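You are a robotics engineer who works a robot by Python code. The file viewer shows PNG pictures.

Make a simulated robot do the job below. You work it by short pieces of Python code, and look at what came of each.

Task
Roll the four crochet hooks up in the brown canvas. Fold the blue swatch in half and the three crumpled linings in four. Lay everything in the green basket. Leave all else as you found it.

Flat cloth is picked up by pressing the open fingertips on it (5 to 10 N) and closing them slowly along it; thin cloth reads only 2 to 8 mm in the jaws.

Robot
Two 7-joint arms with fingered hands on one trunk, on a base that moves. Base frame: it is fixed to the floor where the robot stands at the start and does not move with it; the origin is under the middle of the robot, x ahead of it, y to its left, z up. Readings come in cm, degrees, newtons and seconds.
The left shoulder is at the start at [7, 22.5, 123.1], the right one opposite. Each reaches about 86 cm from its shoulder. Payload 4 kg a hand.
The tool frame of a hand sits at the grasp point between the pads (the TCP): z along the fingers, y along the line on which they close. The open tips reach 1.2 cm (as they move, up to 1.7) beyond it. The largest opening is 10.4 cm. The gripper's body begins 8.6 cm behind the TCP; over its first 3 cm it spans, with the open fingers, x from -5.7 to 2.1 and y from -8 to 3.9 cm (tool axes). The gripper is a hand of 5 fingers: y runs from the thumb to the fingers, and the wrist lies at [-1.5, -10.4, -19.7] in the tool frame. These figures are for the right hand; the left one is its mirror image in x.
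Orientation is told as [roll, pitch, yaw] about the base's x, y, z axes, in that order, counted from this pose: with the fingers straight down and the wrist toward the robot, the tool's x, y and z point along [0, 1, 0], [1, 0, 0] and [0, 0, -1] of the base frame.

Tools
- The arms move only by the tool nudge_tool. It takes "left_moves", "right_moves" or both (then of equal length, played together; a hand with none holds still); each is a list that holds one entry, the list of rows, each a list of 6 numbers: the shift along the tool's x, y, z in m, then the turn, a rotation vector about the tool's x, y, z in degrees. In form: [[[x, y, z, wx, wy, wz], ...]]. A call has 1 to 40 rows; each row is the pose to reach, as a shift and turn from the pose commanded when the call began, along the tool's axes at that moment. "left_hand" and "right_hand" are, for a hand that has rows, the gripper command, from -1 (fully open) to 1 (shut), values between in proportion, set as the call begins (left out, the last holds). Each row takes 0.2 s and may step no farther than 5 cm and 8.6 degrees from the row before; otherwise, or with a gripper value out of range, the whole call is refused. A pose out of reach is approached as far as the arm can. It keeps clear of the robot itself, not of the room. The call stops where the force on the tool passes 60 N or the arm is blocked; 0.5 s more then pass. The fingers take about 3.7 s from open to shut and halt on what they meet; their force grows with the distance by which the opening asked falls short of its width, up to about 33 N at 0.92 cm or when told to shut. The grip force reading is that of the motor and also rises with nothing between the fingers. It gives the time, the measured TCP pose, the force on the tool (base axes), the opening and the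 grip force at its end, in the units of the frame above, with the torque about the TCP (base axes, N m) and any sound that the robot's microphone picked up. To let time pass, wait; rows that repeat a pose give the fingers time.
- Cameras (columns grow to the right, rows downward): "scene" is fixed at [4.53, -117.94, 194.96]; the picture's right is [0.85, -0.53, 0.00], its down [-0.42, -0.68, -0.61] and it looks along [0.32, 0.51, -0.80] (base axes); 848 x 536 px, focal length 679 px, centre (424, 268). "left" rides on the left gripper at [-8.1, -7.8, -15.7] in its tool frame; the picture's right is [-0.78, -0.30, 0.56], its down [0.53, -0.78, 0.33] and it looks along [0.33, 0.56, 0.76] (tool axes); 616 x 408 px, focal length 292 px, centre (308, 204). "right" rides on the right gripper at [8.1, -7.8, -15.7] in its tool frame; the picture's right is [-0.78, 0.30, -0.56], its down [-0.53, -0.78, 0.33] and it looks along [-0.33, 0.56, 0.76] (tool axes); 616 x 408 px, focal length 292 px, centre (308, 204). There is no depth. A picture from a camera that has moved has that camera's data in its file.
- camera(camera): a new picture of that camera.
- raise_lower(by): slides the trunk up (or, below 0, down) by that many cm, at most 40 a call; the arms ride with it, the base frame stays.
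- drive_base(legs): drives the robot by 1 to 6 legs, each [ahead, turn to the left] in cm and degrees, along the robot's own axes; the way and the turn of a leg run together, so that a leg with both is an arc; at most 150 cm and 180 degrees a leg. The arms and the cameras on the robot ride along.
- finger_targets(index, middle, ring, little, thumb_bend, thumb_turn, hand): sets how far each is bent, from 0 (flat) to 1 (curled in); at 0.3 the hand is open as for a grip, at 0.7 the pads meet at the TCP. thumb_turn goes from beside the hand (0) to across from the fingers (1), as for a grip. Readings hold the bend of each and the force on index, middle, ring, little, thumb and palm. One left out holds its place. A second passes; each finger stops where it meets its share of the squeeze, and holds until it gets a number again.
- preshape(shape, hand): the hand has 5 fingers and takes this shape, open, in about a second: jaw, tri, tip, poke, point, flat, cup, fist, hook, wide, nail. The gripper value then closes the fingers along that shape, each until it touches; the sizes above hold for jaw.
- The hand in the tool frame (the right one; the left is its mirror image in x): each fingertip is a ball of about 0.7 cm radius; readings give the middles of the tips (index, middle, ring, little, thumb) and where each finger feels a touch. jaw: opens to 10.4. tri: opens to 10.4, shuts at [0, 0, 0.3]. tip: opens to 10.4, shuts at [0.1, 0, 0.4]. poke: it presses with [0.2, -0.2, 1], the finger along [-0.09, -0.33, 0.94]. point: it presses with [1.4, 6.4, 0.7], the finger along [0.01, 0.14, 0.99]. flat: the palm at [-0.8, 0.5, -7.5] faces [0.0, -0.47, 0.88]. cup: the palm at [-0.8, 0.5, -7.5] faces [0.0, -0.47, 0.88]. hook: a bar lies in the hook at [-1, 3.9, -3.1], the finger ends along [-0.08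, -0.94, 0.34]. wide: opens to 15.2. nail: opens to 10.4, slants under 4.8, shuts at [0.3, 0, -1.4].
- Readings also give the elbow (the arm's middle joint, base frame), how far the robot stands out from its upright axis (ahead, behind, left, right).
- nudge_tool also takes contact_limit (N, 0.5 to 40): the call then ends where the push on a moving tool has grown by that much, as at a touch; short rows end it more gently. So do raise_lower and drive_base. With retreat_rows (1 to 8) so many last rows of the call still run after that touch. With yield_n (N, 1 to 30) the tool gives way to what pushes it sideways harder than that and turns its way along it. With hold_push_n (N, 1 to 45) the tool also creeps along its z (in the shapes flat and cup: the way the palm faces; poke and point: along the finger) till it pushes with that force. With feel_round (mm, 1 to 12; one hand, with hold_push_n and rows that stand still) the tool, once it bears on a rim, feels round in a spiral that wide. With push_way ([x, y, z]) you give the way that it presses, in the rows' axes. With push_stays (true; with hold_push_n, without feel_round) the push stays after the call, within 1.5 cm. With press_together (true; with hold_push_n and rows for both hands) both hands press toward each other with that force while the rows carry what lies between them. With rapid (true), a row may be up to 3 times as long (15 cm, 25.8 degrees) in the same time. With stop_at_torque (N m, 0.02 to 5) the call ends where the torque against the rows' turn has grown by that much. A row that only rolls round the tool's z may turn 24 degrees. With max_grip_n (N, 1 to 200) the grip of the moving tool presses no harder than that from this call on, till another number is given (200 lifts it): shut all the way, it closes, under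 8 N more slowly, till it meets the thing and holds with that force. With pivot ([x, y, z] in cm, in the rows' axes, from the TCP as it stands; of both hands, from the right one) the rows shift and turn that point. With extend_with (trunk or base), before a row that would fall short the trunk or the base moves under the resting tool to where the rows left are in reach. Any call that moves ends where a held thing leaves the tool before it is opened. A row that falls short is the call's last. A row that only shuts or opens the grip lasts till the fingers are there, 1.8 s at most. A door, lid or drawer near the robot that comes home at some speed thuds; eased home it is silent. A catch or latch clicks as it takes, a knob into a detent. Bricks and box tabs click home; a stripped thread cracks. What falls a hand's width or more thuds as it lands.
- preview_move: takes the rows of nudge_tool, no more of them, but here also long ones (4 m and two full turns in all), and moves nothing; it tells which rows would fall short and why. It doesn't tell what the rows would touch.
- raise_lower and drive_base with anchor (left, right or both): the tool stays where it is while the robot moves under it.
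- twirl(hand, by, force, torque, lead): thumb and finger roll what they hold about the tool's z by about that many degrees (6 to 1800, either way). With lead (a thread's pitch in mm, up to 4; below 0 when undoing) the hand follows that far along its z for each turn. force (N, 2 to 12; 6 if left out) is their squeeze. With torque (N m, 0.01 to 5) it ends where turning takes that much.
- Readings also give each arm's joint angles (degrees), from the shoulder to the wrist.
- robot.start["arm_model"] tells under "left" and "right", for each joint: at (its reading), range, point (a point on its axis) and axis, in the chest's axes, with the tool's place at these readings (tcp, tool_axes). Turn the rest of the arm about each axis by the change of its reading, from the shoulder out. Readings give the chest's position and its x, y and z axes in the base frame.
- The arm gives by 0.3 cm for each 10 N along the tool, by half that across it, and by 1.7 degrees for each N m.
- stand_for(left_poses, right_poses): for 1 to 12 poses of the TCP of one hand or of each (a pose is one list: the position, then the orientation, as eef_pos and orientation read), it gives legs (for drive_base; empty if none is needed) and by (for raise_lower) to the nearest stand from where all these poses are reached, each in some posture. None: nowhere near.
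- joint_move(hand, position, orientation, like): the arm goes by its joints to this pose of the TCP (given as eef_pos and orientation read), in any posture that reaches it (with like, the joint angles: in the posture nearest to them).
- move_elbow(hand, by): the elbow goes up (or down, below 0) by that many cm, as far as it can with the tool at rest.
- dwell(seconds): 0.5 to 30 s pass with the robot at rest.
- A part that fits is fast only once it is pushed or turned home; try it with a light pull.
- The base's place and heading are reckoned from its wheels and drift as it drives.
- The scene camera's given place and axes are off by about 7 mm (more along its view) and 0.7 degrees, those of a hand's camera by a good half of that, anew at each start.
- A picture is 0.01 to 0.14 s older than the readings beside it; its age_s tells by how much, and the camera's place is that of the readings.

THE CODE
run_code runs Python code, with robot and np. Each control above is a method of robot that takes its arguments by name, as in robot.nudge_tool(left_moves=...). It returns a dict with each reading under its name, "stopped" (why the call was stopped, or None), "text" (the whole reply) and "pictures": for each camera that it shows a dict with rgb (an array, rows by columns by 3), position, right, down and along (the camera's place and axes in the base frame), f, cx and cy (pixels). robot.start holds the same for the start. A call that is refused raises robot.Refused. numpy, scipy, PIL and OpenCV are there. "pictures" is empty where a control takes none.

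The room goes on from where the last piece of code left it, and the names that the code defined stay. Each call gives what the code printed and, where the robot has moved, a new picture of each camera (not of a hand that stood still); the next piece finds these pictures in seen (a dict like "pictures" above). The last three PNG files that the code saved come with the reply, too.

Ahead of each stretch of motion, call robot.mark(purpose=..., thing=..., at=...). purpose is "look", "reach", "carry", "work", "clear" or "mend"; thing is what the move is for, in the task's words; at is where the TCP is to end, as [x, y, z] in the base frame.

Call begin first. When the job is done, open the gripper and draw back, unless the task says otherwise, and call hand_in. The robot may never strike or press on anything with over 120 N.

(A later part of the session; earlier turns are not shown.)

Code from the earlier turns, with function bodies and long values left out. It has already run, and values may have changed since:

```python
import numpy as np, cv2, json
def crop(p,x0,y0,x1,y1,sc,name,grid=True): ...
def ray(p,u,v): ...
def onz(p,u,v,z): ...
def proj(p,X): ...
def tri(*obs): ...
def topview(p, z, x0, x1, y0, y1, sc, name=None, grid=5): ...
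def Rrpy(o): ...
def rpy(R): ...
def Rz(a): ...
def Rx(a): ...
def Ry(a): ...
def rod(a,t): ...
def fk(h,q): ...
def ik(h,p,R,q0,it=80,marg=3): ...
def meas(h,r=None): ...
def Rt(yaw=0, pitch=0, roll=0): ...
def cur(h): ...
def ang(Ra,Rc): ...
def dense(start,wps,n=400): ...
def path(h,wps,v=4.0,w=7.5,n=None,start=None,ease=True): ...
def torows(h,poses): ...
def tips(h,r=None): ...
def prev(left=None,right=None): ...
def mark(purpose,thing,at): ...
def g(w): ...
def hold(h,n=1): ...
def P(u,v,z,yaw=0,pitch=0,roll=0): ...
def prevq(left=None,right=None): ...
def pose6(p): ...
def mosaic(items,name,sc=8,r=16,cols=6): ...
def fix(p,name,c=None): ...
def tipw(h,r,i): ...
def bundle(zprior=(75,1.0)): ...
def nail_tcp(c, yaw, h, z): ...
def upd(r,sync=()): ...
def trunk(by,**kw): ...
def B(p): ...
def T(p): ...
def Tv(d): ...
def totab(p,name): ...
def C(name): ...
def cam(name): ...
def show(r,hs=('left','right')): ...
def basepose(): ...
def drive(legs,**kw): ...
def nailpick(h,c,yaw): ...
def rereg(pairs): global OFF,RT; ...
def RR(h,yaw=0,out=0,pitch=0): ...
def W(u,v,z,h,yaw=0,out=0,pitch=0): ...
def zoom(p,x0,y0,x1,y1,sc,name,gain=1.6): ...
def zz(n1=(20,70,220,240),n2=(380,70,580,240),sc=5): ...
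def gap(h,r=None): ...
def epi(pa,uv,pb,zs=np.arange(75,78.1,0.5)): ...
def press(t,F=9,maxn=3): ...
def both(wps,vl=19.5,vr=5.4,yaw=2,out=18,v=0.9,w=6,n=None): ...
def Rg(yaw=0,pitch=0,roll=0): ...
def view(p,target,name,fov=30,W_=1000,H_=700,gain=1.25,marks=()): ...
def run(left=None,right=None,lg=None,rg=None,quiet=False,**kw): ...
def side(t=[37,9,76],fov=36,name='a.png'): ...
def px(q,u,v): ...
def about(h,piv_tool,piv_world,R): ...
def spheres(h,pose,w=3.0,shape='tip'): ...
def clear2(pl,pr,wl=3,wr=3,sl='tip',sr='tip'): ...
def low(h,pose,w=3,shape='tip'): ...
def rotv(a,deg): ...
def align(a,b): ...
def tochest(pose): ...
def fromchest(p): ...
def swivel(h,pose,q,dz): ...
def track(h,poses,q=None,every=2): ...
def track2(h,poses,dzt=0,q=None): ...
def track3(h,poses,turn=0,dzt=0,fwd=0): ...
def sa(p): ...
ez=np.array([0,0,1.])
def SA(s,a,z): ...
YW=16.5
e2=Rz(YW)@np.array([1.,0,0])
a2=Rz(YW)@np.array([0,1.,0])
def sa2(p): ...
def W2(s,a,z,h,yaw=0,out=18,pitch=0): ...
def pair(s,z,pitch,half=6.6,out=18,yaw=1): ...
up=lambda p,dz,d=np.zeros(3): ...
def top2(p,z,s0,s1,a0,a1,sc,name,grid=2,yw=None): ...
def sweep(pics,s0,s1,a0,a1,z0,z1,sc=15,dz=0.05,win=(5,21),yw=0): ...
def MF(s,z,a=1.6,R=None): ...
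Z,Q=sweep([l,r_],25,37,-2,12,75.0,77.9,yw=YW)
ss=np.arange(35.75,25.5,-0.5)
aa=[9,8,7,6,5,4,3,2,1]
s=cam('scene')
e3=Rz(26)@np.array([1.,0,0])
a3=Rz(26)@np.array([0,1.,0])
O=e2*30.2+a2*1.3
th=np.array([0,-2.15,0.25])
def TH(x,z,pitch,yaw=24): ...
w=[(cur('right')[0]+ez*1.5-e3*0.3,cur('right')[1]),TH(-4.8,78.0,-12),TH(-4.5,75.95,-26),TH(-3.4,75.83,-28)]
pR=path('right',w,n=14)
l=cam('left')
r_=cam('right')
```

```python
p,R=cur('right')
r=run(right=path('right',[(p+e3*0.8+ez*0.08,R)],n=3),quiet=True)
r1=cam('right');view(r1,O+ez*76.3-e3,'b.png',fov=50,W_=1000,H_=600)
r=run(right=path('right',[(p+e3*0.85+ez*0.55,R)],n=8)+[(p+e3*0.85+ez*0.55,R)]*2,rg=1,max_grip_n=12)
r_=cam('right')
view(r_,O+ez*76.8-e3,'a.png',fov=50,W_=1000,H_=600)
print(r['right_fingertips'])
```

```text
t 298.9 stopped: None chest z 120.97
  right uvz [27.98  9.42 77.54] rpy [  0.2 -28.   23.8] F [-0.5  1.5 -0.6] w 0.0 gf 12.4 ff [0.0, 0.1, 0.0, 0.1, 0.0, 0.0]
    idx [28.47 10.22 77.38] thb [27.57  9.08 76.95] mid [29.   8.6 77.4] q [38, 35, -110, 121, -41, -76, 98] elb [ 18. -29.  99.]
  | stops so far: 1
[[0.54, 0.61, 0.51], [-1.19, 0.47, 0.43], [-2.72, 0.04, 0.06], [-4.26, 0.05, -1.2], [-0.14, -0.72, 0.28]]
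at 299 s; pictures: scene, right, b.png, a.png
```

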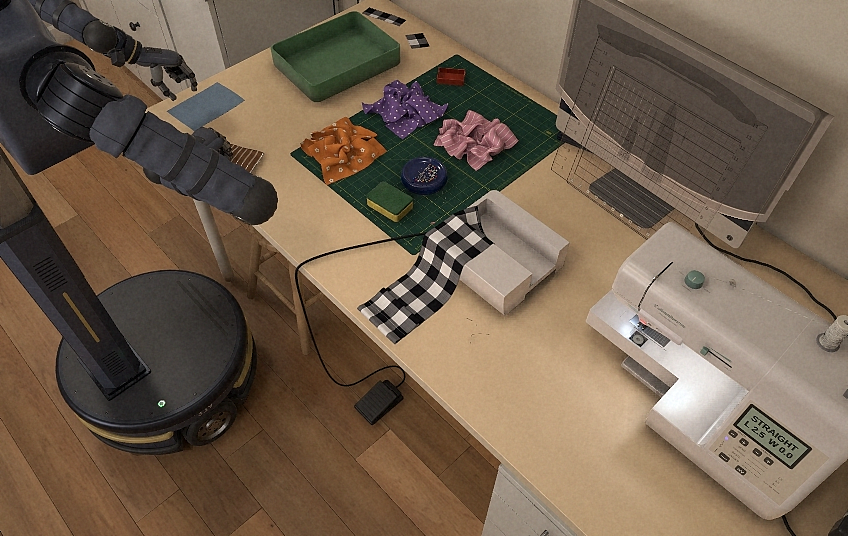

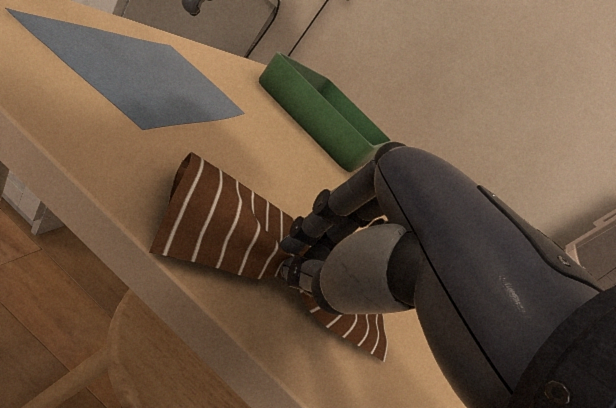

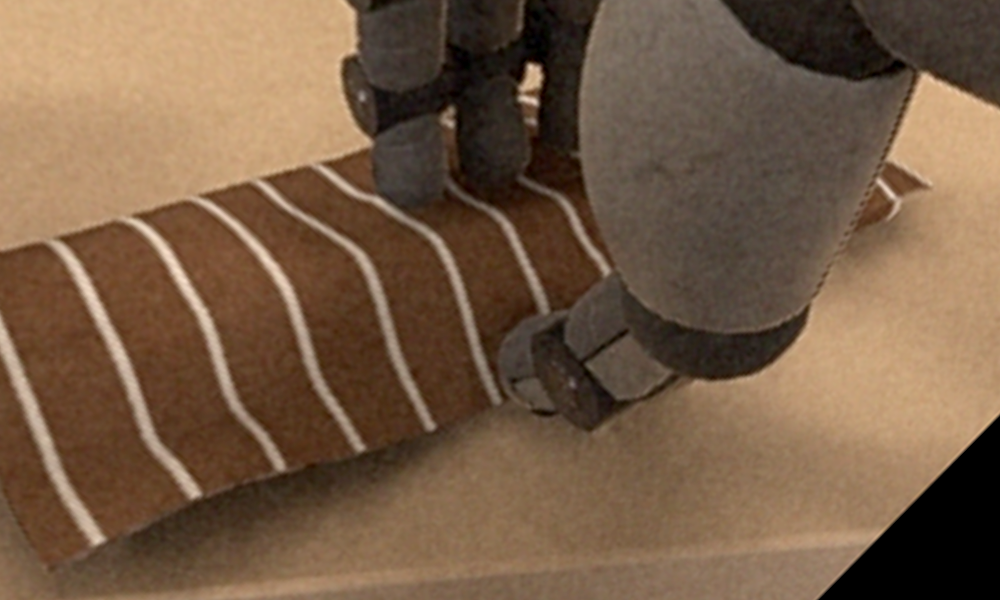

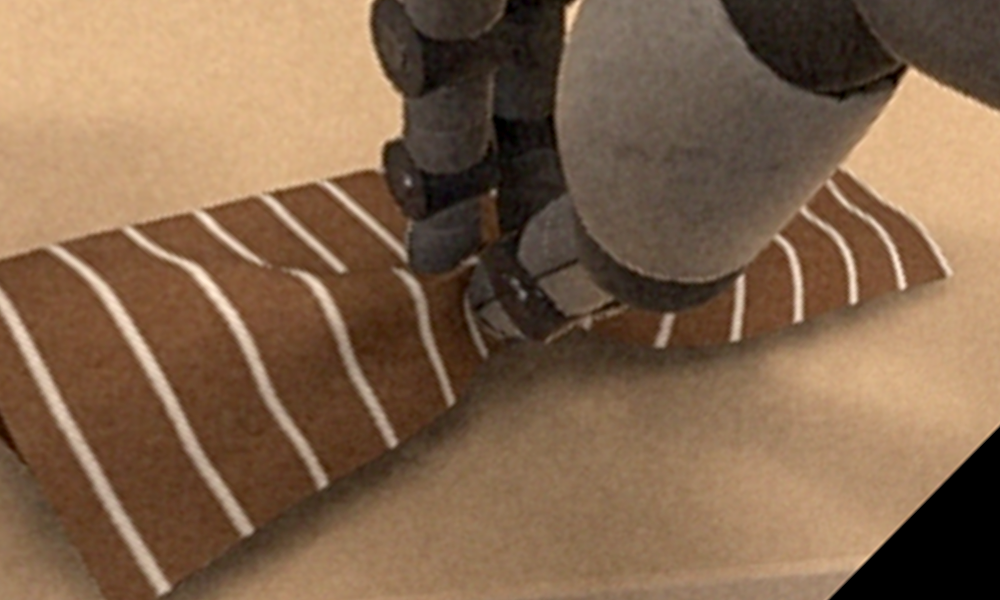

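```python
def OP(x,z,pitch,yaw=24,y=0): return (O+e3*x+a3*y+ez*z,Rt(yaw,pitch))
mark('mend','brown canvas outer layer',OP(14,77,0)[0])
r=run(right=path('right',[OP(-0.4,79.3,-25),OP(0.8,81.3,-20),OP(2.6,82.8,-15)],v=0.9))
r_=cam('right');l=cam('left')
view(r_,O+ez*78+e3*2,'a.png',fov=55,W_=1000,H_=700)
zoom(l,400,20,616,290,4,'c.png')
```

```text
t 301.2 stopped: None chest z 121.02
  right uvz [30.99 11.01 82.74] rpy [  0.2 -15.   23.9] F [-0.3  0.3 -1.8] w 0.0 gf 12.3 ff [0.0, 0.0, 0.1, 0.1, 0.0, 0.0]
    idx [31.43 11.8  82.41] thb [30.48 10.63 82.28] mid [32.  10.2 82.4] q [50, 32, -101, 128, -9, -79, 85] elb [ 23. -27. 102.]
  | stops so far: 1
at 302 s; pictures: scene, right, a.png, c.png
```

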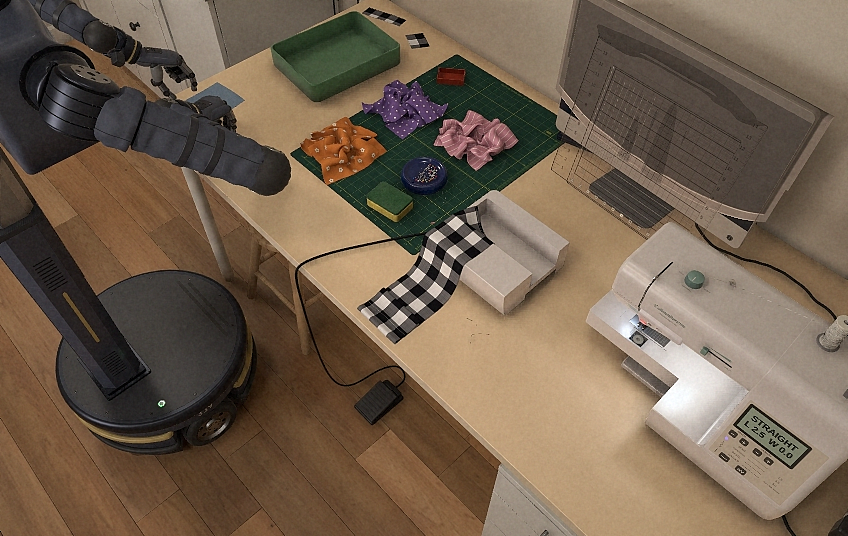

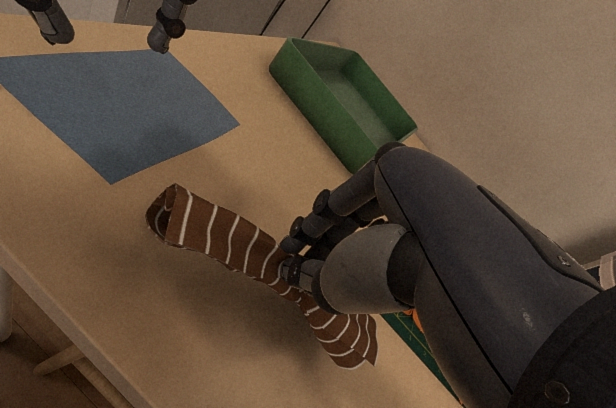

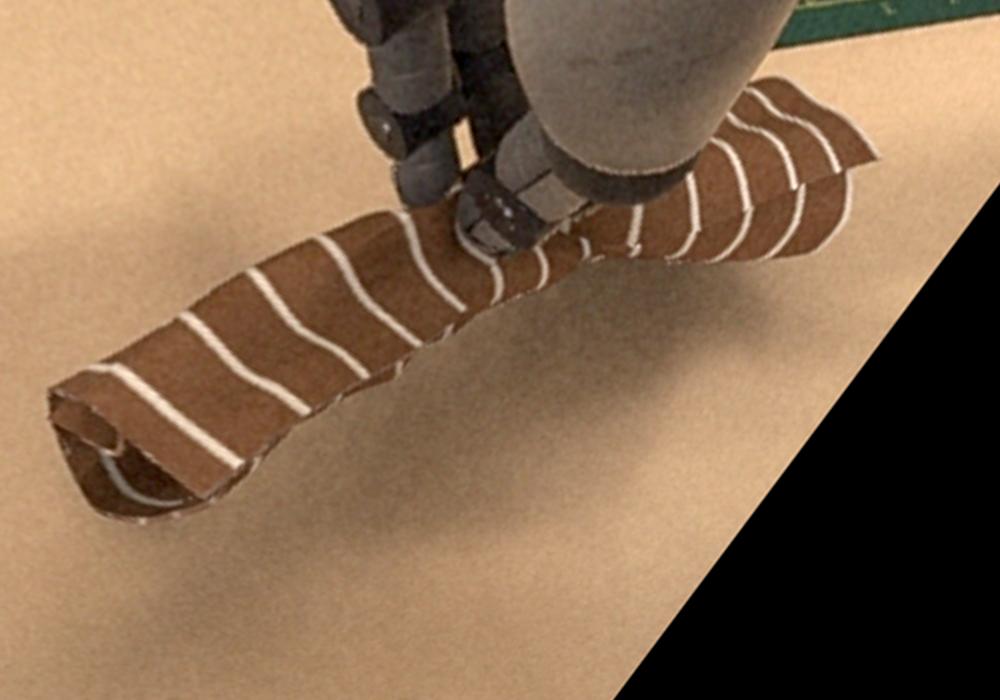

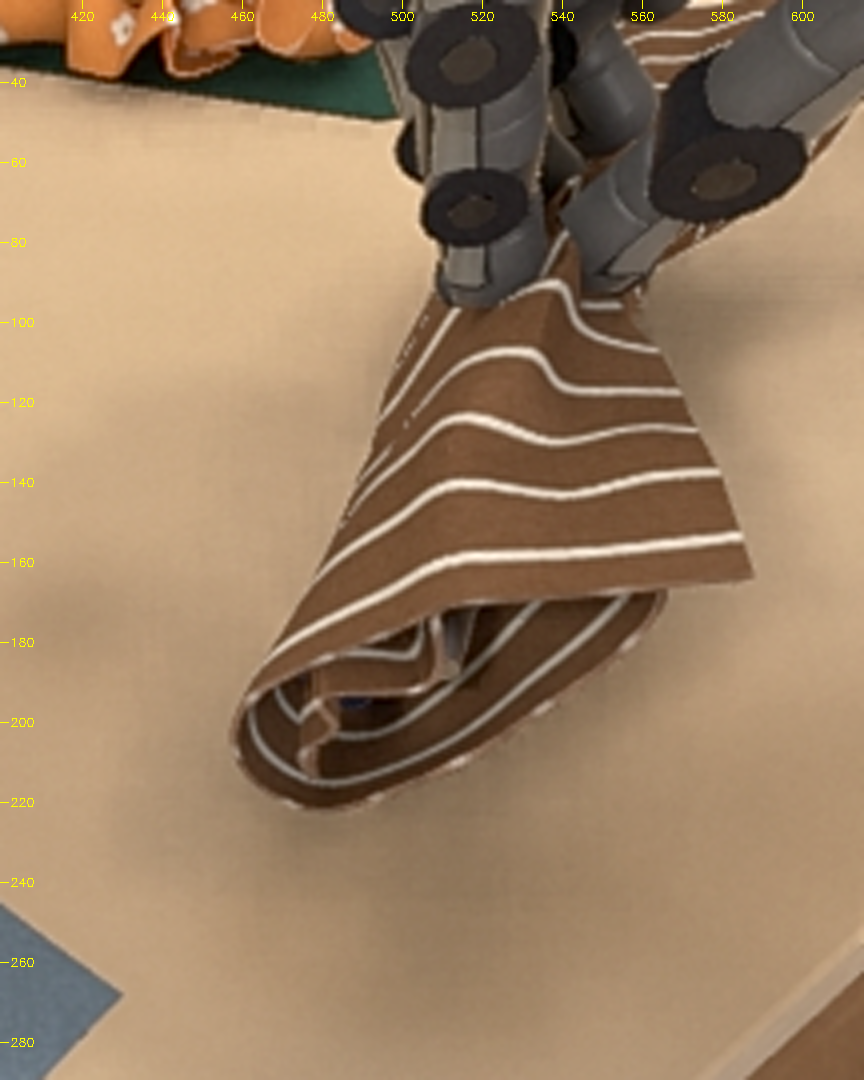

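```python
w=[P(33.5,11.3,82.7,10,-16),P(35.2,11.5,81.5,2,-18),P(34.6,11.5,79.6,2,-22),P(33.6,11.5,77.8,2,-25)]
pR=path('right',w,v=0.9,w=4)
cl=[clear2(cur('left'),b,4,0,'tip','jaw')[0] for b in pR];print(cl)
mark('mend','rolled brown canvas',w[-1][0])
if min(cl)>0:
    r=run(right=pR[:8],quiet=True)
    l1=cam('left');zoom(l1,330,0,616,250,4,'b.png')
    r=run(right=pR[8:])
    r_=cam('right');l=cam('left')
    view(r_,(35,12,76.5),'a.png',fov=60,W_=1000,H_=700)
    zoom(l,330,20,616,270,4,'c.png')
```

```text
[8.6, 7.8, 6.7, 5.6, 4.6, 4.1, 3.8, 4.1, 4.6, 5.3, 6.0, 6.6, 6.8]
t 305.4 stopped: None chest z 120.98
  right uvz [33.62 11.49 77.77] rpy [  0.1 -24.9   2.1] F [-0.4  2.5  0.3] w 0.0 gf 11.7 ff [0.0, 0.0, 0.0, 0.0, 0.0, 0.0]
    idx [34.37 12.06 77.57] thb [33.09 11.33 77.21] mid [34.3 10.3 77.6] q [40, 20, -103, 111, -26, -95, 100] elb [ 21. -21.  97.]
  | stops so far: 1
at 305 s; pictures: scene, right, b.png, a.png, c.png
```

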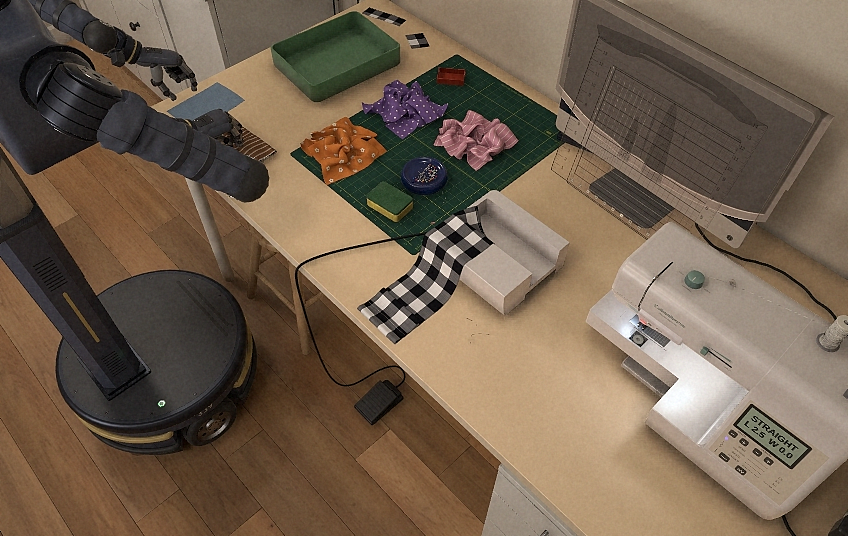

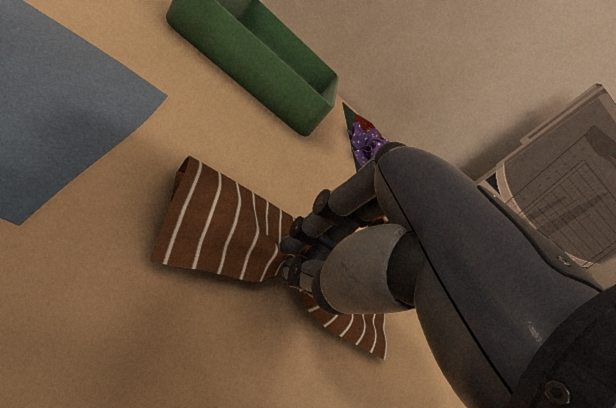

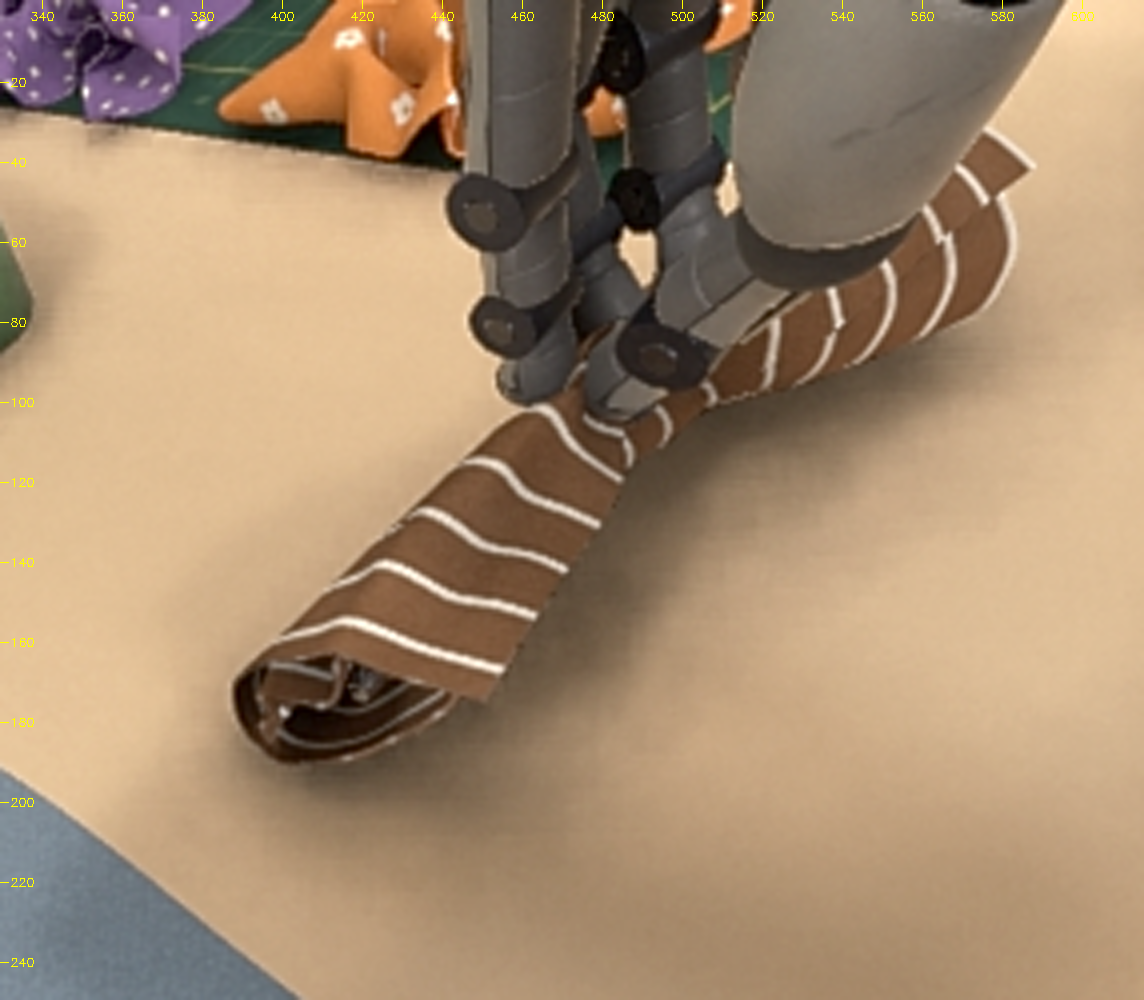

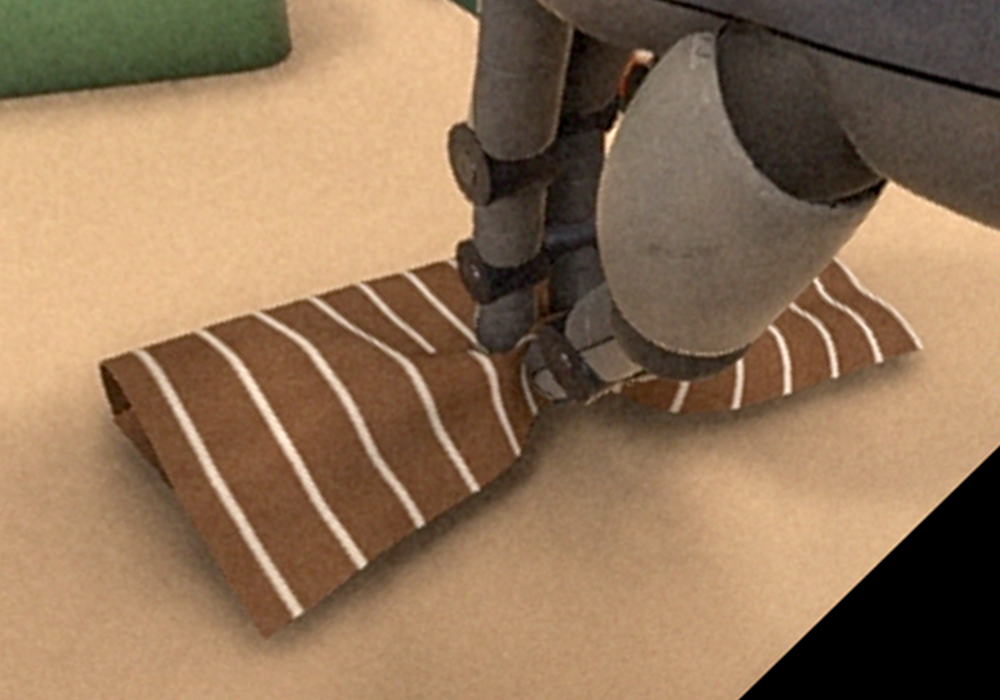

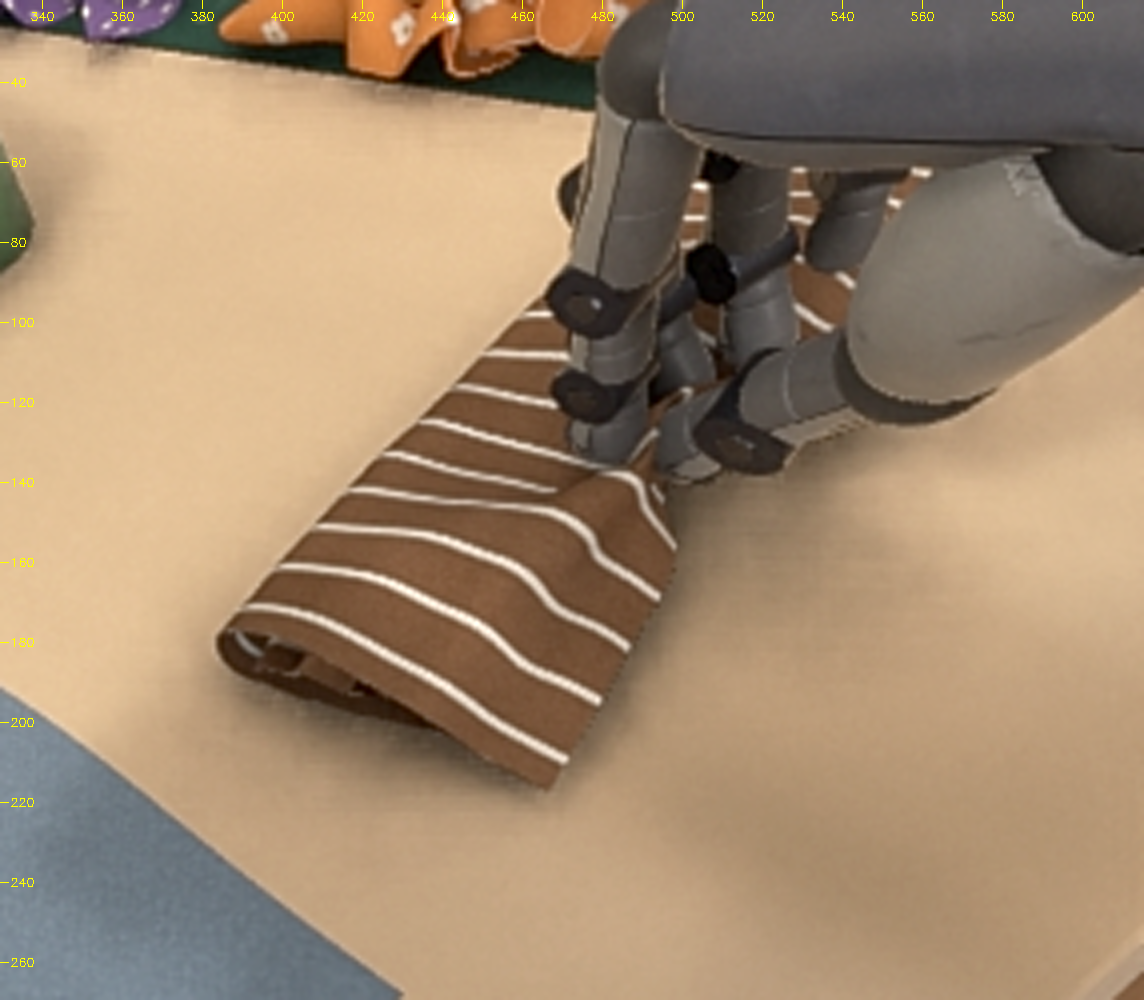

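```python
w=[P(33.5,11.7,79.0,2,-22),P(33.0,13.5,80.6,2,-15)]
pR=hold('right',3)+path('right',w,n=6)
r=run(right=pR,rg=g(2.5),max_grip_n=20)
r_=cam('right');l=cam('left')
view(r_,(35,12,76.5),'a.png',fov=60,W_=1000,H_=700)
zoom(l,330,20,616,270,4,'c.png')
topview(r_,76.3,26,44,0,24,42,'b.png',grid=2)
Z,Q=sweep([l,r_],29,42,8,23,75.0,78.2,yw=0)
ss=np.arange(40.25,29.5,-0.5);aa=[20,19,18,17,16,15,14,13,12,11]
print('u   ',aa)
for s_ in ss:
    print(s_,' '.join('%6.2f'%Z[int((42-s_)*15),int((23-a)*15)] if Q[int((42-s_)*15),int((23-a)*15)]>0.8 else '     -' for a in aa))
```

```text
t 308.1 stopped: None chest z 121.02
  right uvz [33.02 13.47 80.56] rpy [  0.1 -15.    2. ] F [0.9 0.6 0.5] w 2.68 gf 0.2 ff [0.1, 0.0, 0.0, 0.0, 0.0, 0.1]
    idx [34.97 14.15 80.69] thb [31.06 13.43 79.77] mid [35.1 12.5 80.7] q [42, 18, -96, 115, -11, -98, 94] elb [ 22. -19.  97.]
  | stops so far: 1
u    [20, 19, 18, 17, 16, 15, 14, 13, 12, 11]
40.25  75.35      -      -      -      -      -      -      -      -      -
39.75  75.30      -      -      -      -  75.60  75.75      -  77.50      -
39.25      -      -  75.65  75.85  75.90  76.05  76.20      -      -      -
38.75      -  75.95  76.15  76.30  76.30  76.30  76.40      -      -      -
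38.25  76.45  76.45      -  76.50  76.65  76.65  76.55  76.60      -      -
37.75      -      -  76.80  76.80  76.85  76.80  76.60  76.60  76.35      -
37.25      -  77.05  77.00  77.05  77.00  76.85  76.65  76.60  76.80  76.80
36.75  77.25  77.25  77.20  77.20  77.15  76.95  76.75  76.75  76.85  76.85
36.25  77.30  77.35  77.35  77.35  77.30  77.10  76.80  76.80  76.90  76.95
35.75  77.35  77.40  77.40  77.40  77.35  77.20  76.90  76.80  76.80  76.90
35.25  75.15  77.35  77.40  77.40  77.40  77.25  76.95  76.80  76.80  76.90
34.75  75.60  77.25  77.30  77.30  77.30  77.25  77.05  76.90  76.80  76.95
34.25  75.00  77.10  77.20  77.25  77.25  77.25  77.15  77.05  76.95  77.20
33.75  75.05  77.05  77.15  77.15  77.15  77.15  77.15      -      -      -
33.25  75.00  76.95  76.75  76.65  76.35  75.90  75.90  76.90      -      -
32.75  75.00  76.50  76.15  76.10  75.85  75.55  75.40  75.30      -      -
32.25  75.00  76.10  75.95  75.95  75.70  75.25  75.15  75.00  75.00      -
31.75  75.30  75.90  75.90  75.85  75.45  75.15  75.00  76.35  76.35  75.40
31.25  75.05  75.75  75.70  75.70  75.05  75.30  76.10  75.95      -  75.85
30.75  75.10  75.00  75.00  75.05  76.00  76.90      -      -      -  76.30
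30.25  75.75  75.30  76.20  75.95  76.25  77.90      -  76.60      -  76.70
29.75  76.40      -  77.05  76.75      -      -      -      -  78.15      -
at 308 s; pictures: scene, right, a.png, c.png, b.png
```

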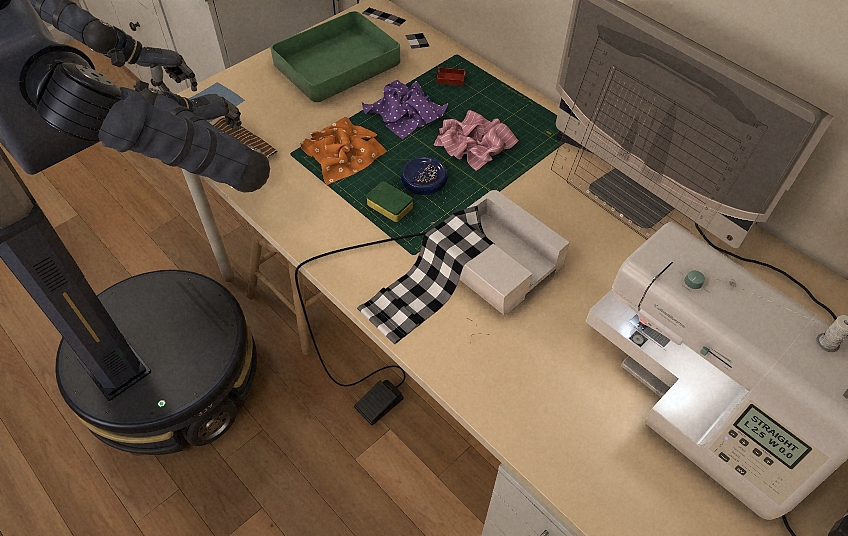

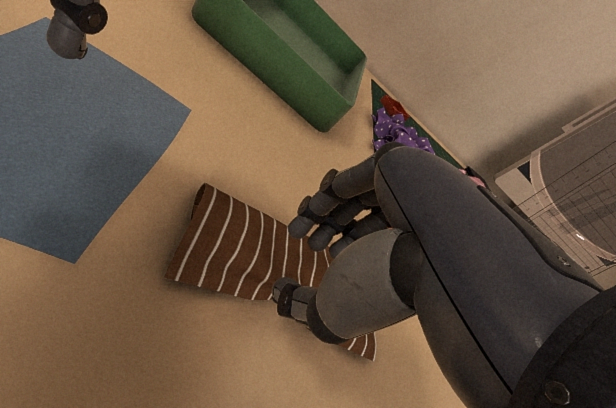

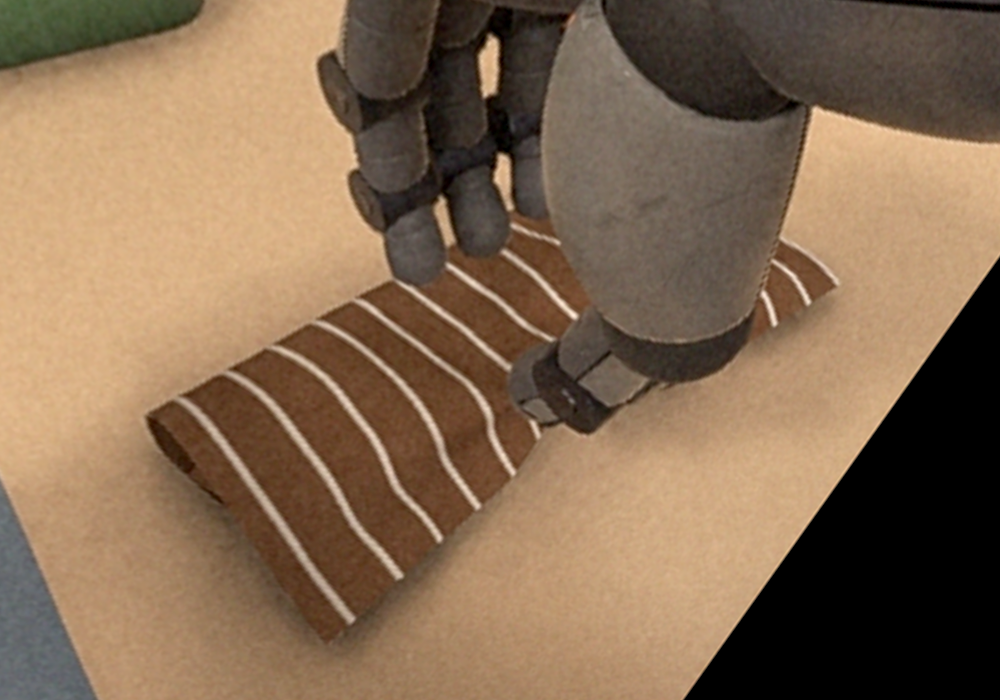

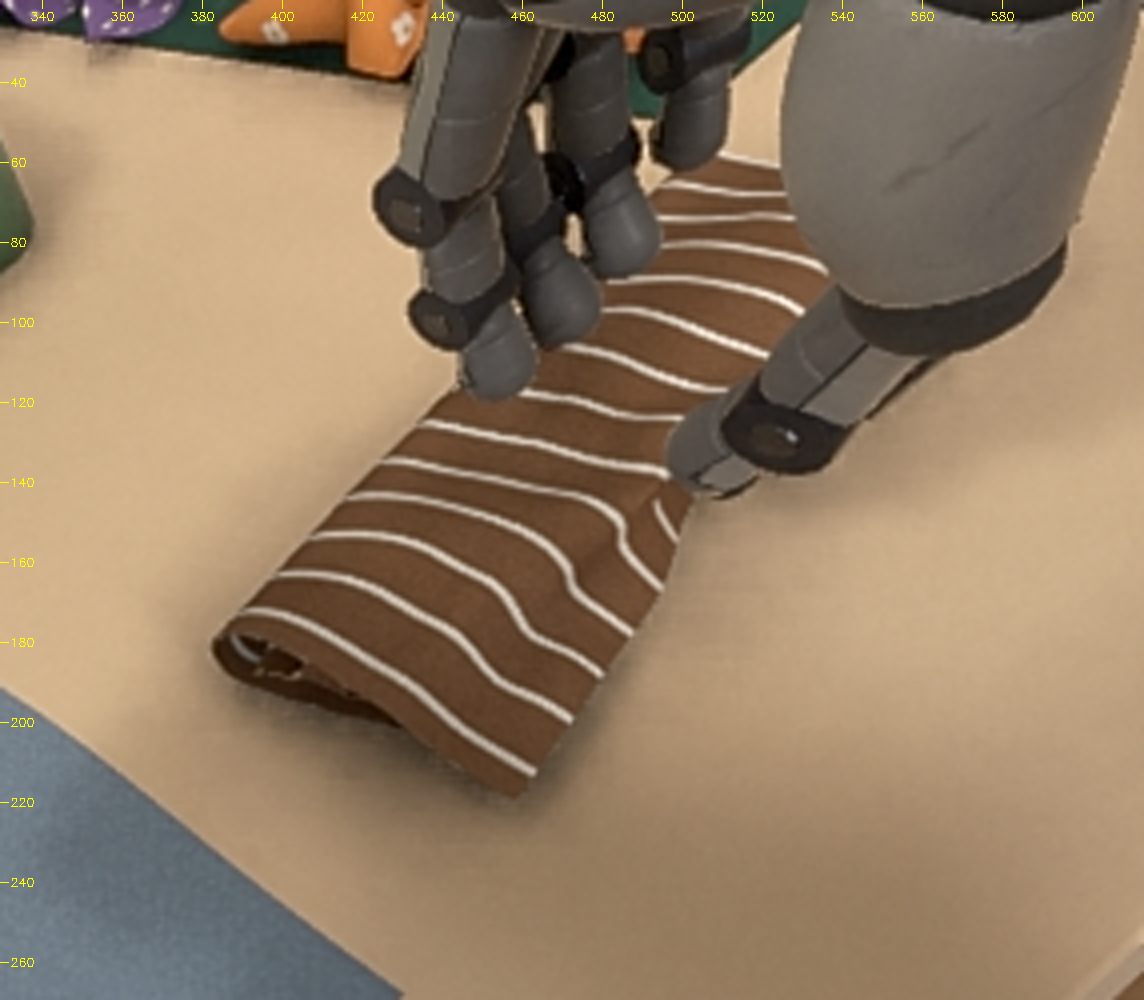

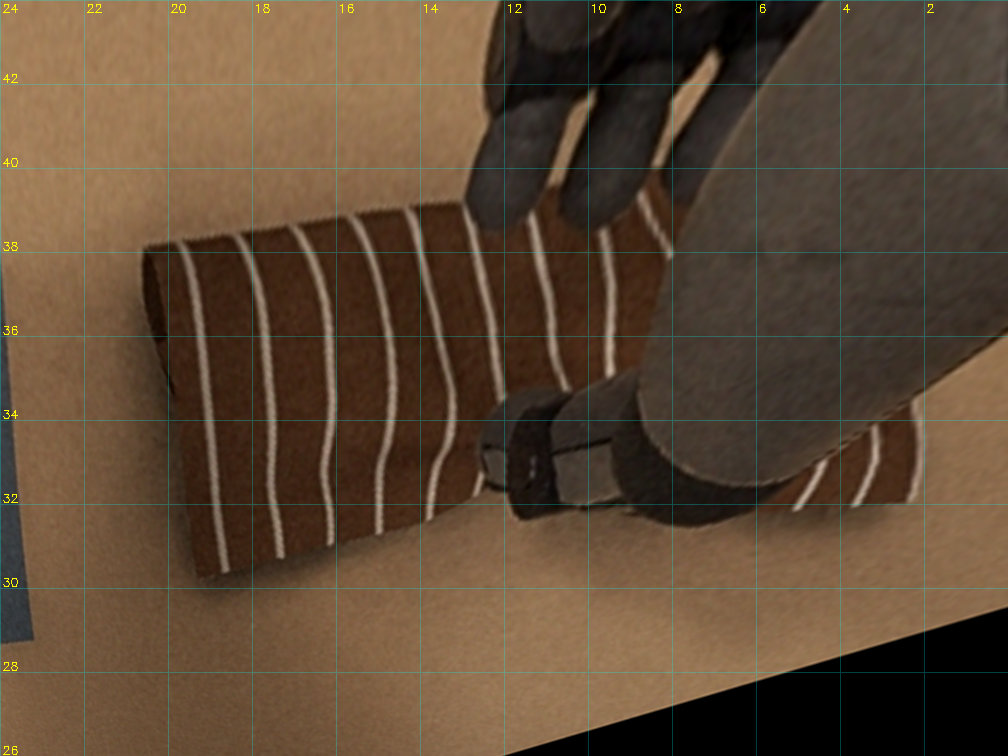

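```python
fi=np.array([0.55,1.9,0.45])
Rg=Rt(8,-25)
g0=about('right',fi,(33.2,16.3,77.3),Rg)
print(g0[0], g0[0]+Rg@np.array([0,-2.0,0.27]))
pR=path('right',[(g0[0]+[-0.5,-0.3,2.0],Rg),g0],v=0.8)
cl=[clear2(cur('left'),b,4,2.5,'tip','jaw')[0] for b in pR];print(cl)
mark('reach','brown canvas free end',g0[0])
if min(cl)>0:
    r=run(right=pR)
    R2=Rt(8,-30);g1=about('right',np.array([0.55,0.62,0.5]),(33.15,16.3,77.3),R2)
    r=run(right=hold('right',1)+path('right',[g1],n=7)+[g1]*3,rg=1,max_grip_n=7.9)
    print(r['right_fingertips'])
    r_=cam('right');l=cam('left')
    view(r_,(33,16,76.5),'a.png',fov=45,W_=1000,H_=700)
    zoom(l,370,80,570,250,5,'c.png')
```

```text
[31.38299123 15.48923091 76.90486381] [29.70101236 15.25284419 75.81492418]
[1.8, 1.9, 2.3, 3.1, 4.2, 5.4, 5.8, 6.3, 6.6, 6.7]
t 310.4 stopped: None chest z 121.01
  right uvz [31.3  15.54 77.03] rpy [ -0.  -25.2   8. ] F [-0.7  0.6  4.1] w 2.71 gf 0.0 ff [0.0, 0.0, 0.0, 0.0, 3.4, 0.1]
    idx [33.12 16.41 77.5 ] thb [29.66 15.19 75.97] mid [33.5 14.8 77.5] q [40, 15, -106, 108, -27, -93, 100] elb [ 21. -18.  96.]
  | right_touch: [-, -, -, -, [0.27, -2.25, 1.16]] | stops so far: 1
t 314.3 stopped: None chest z 121.0
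  right uvz [32.48 15.66 77.32] rpy [  0.2 -29.9   7.9] F [ 0.6  1.8 -0.1] w 0.0 gf 8.6 ff [0.0, 0.1, 0.0, 0.0, 0.0, 0.0]
    idx [32.93 16.35 77.23] thb [32.26 15.67 76.73] mid [32.8 14.6 76.9] q [40, 15, -107, 106, -32, -93, 101] elb [ 21. -18.  96.]
  | stops so far: 1
[[0.62, 0.42, 0.35], [-1.06, -0.05, 0.45], [-2.68, 0.0, 0.22], [-4.23, 0.21, -1.3], [0.04, -0.48, 0.4]]
at 314 s; pictures: scene, right, a.png, c.png
```

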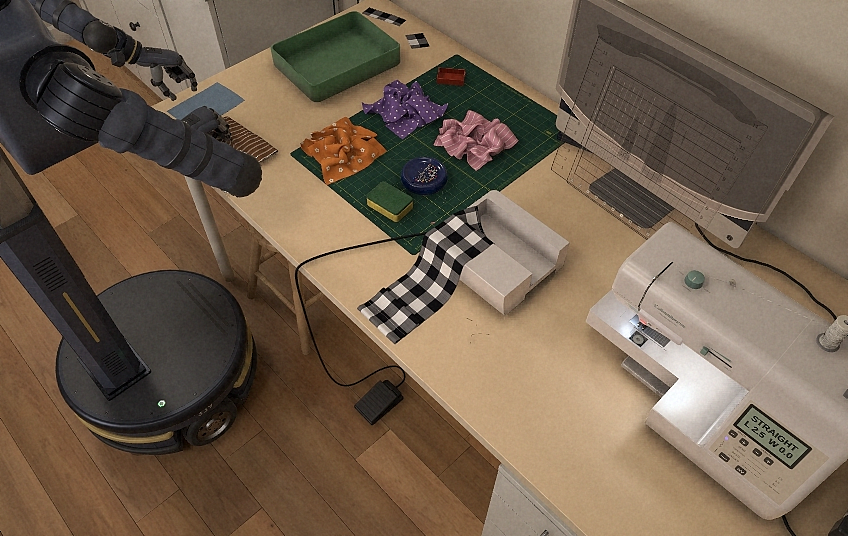

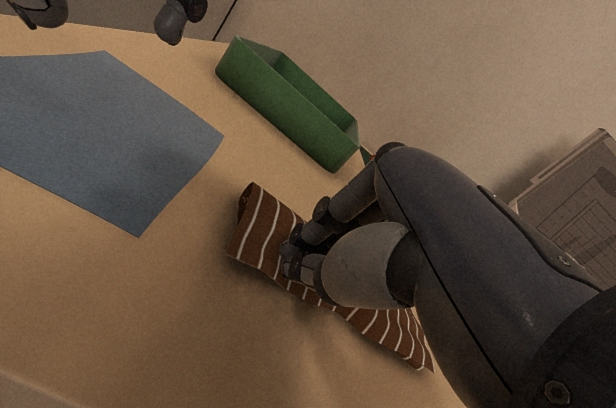

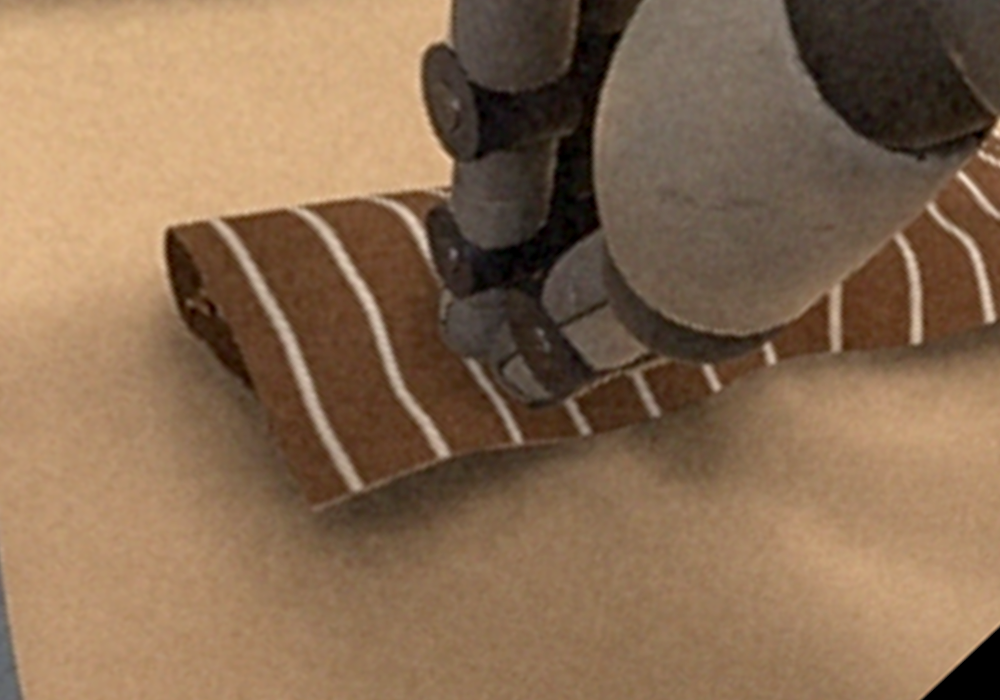

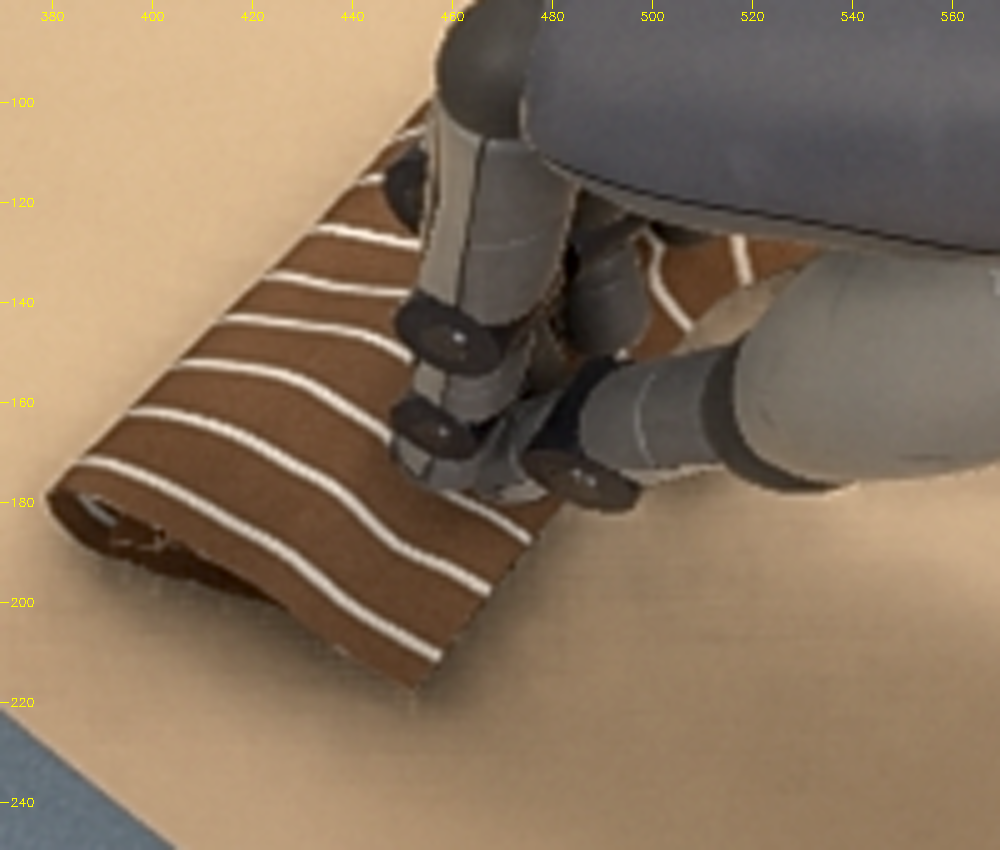

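```python
fm=np.array([-0.25,0.2,0.4])
def FM(u,z,pitch,v=15.4): return about('right',fm,(u,v,z),Rt(6,pitch))
w=[FM(33.2,77.35,-27),FM(33.9,77.58,-21),FM(35.5,77.6,-14),FM(37.3,77.6,-8)]
pR=path('right',w,v=0.5,w=3)
cl=[clear2(cur('left'),b,4,0,'tip','jaw')[0] for b in pR];print(cl)
mark('mend','brown canvas outer layer',FM(48,76.3,0)[0])
if min(cl)>0:
    r=run(right=pR)
    r_=cam('right');l=cam('left')
    view(r_,(36,13,76.5),'a.png',fov=60,W_=1000,H_=700)
    zoom(l,330,40,570,250,5,'c.png')
```

```text
[7.0, 6.2, 5.2, 4.4, 3.7, 3.3, 3.1, 3.0, 3.0, 3.1, 3.3, 3.5, 3.6]
t 317.2 stopped: None chest z 121.02
  right uvz [37.12 15.66 77.97] rpy [ 0.  -7.9  6. ] F [ 0.2 -0.1  1.8] w 0.0 gf 7.5 ff [0.1, 0.1, 0.0, 0.0, 0.1, 0.1]
    idx [37.52 16.33 77.68] thb [36.7  15.66 77.51] mid [37.2 14.6 77.5] q [46, 16, -92, 105, 1, -86, 89] elb [ 24. -18.  99.]
  | stops so far: 1
at 318 s; pictures: scene, right, a.png, c.png
```

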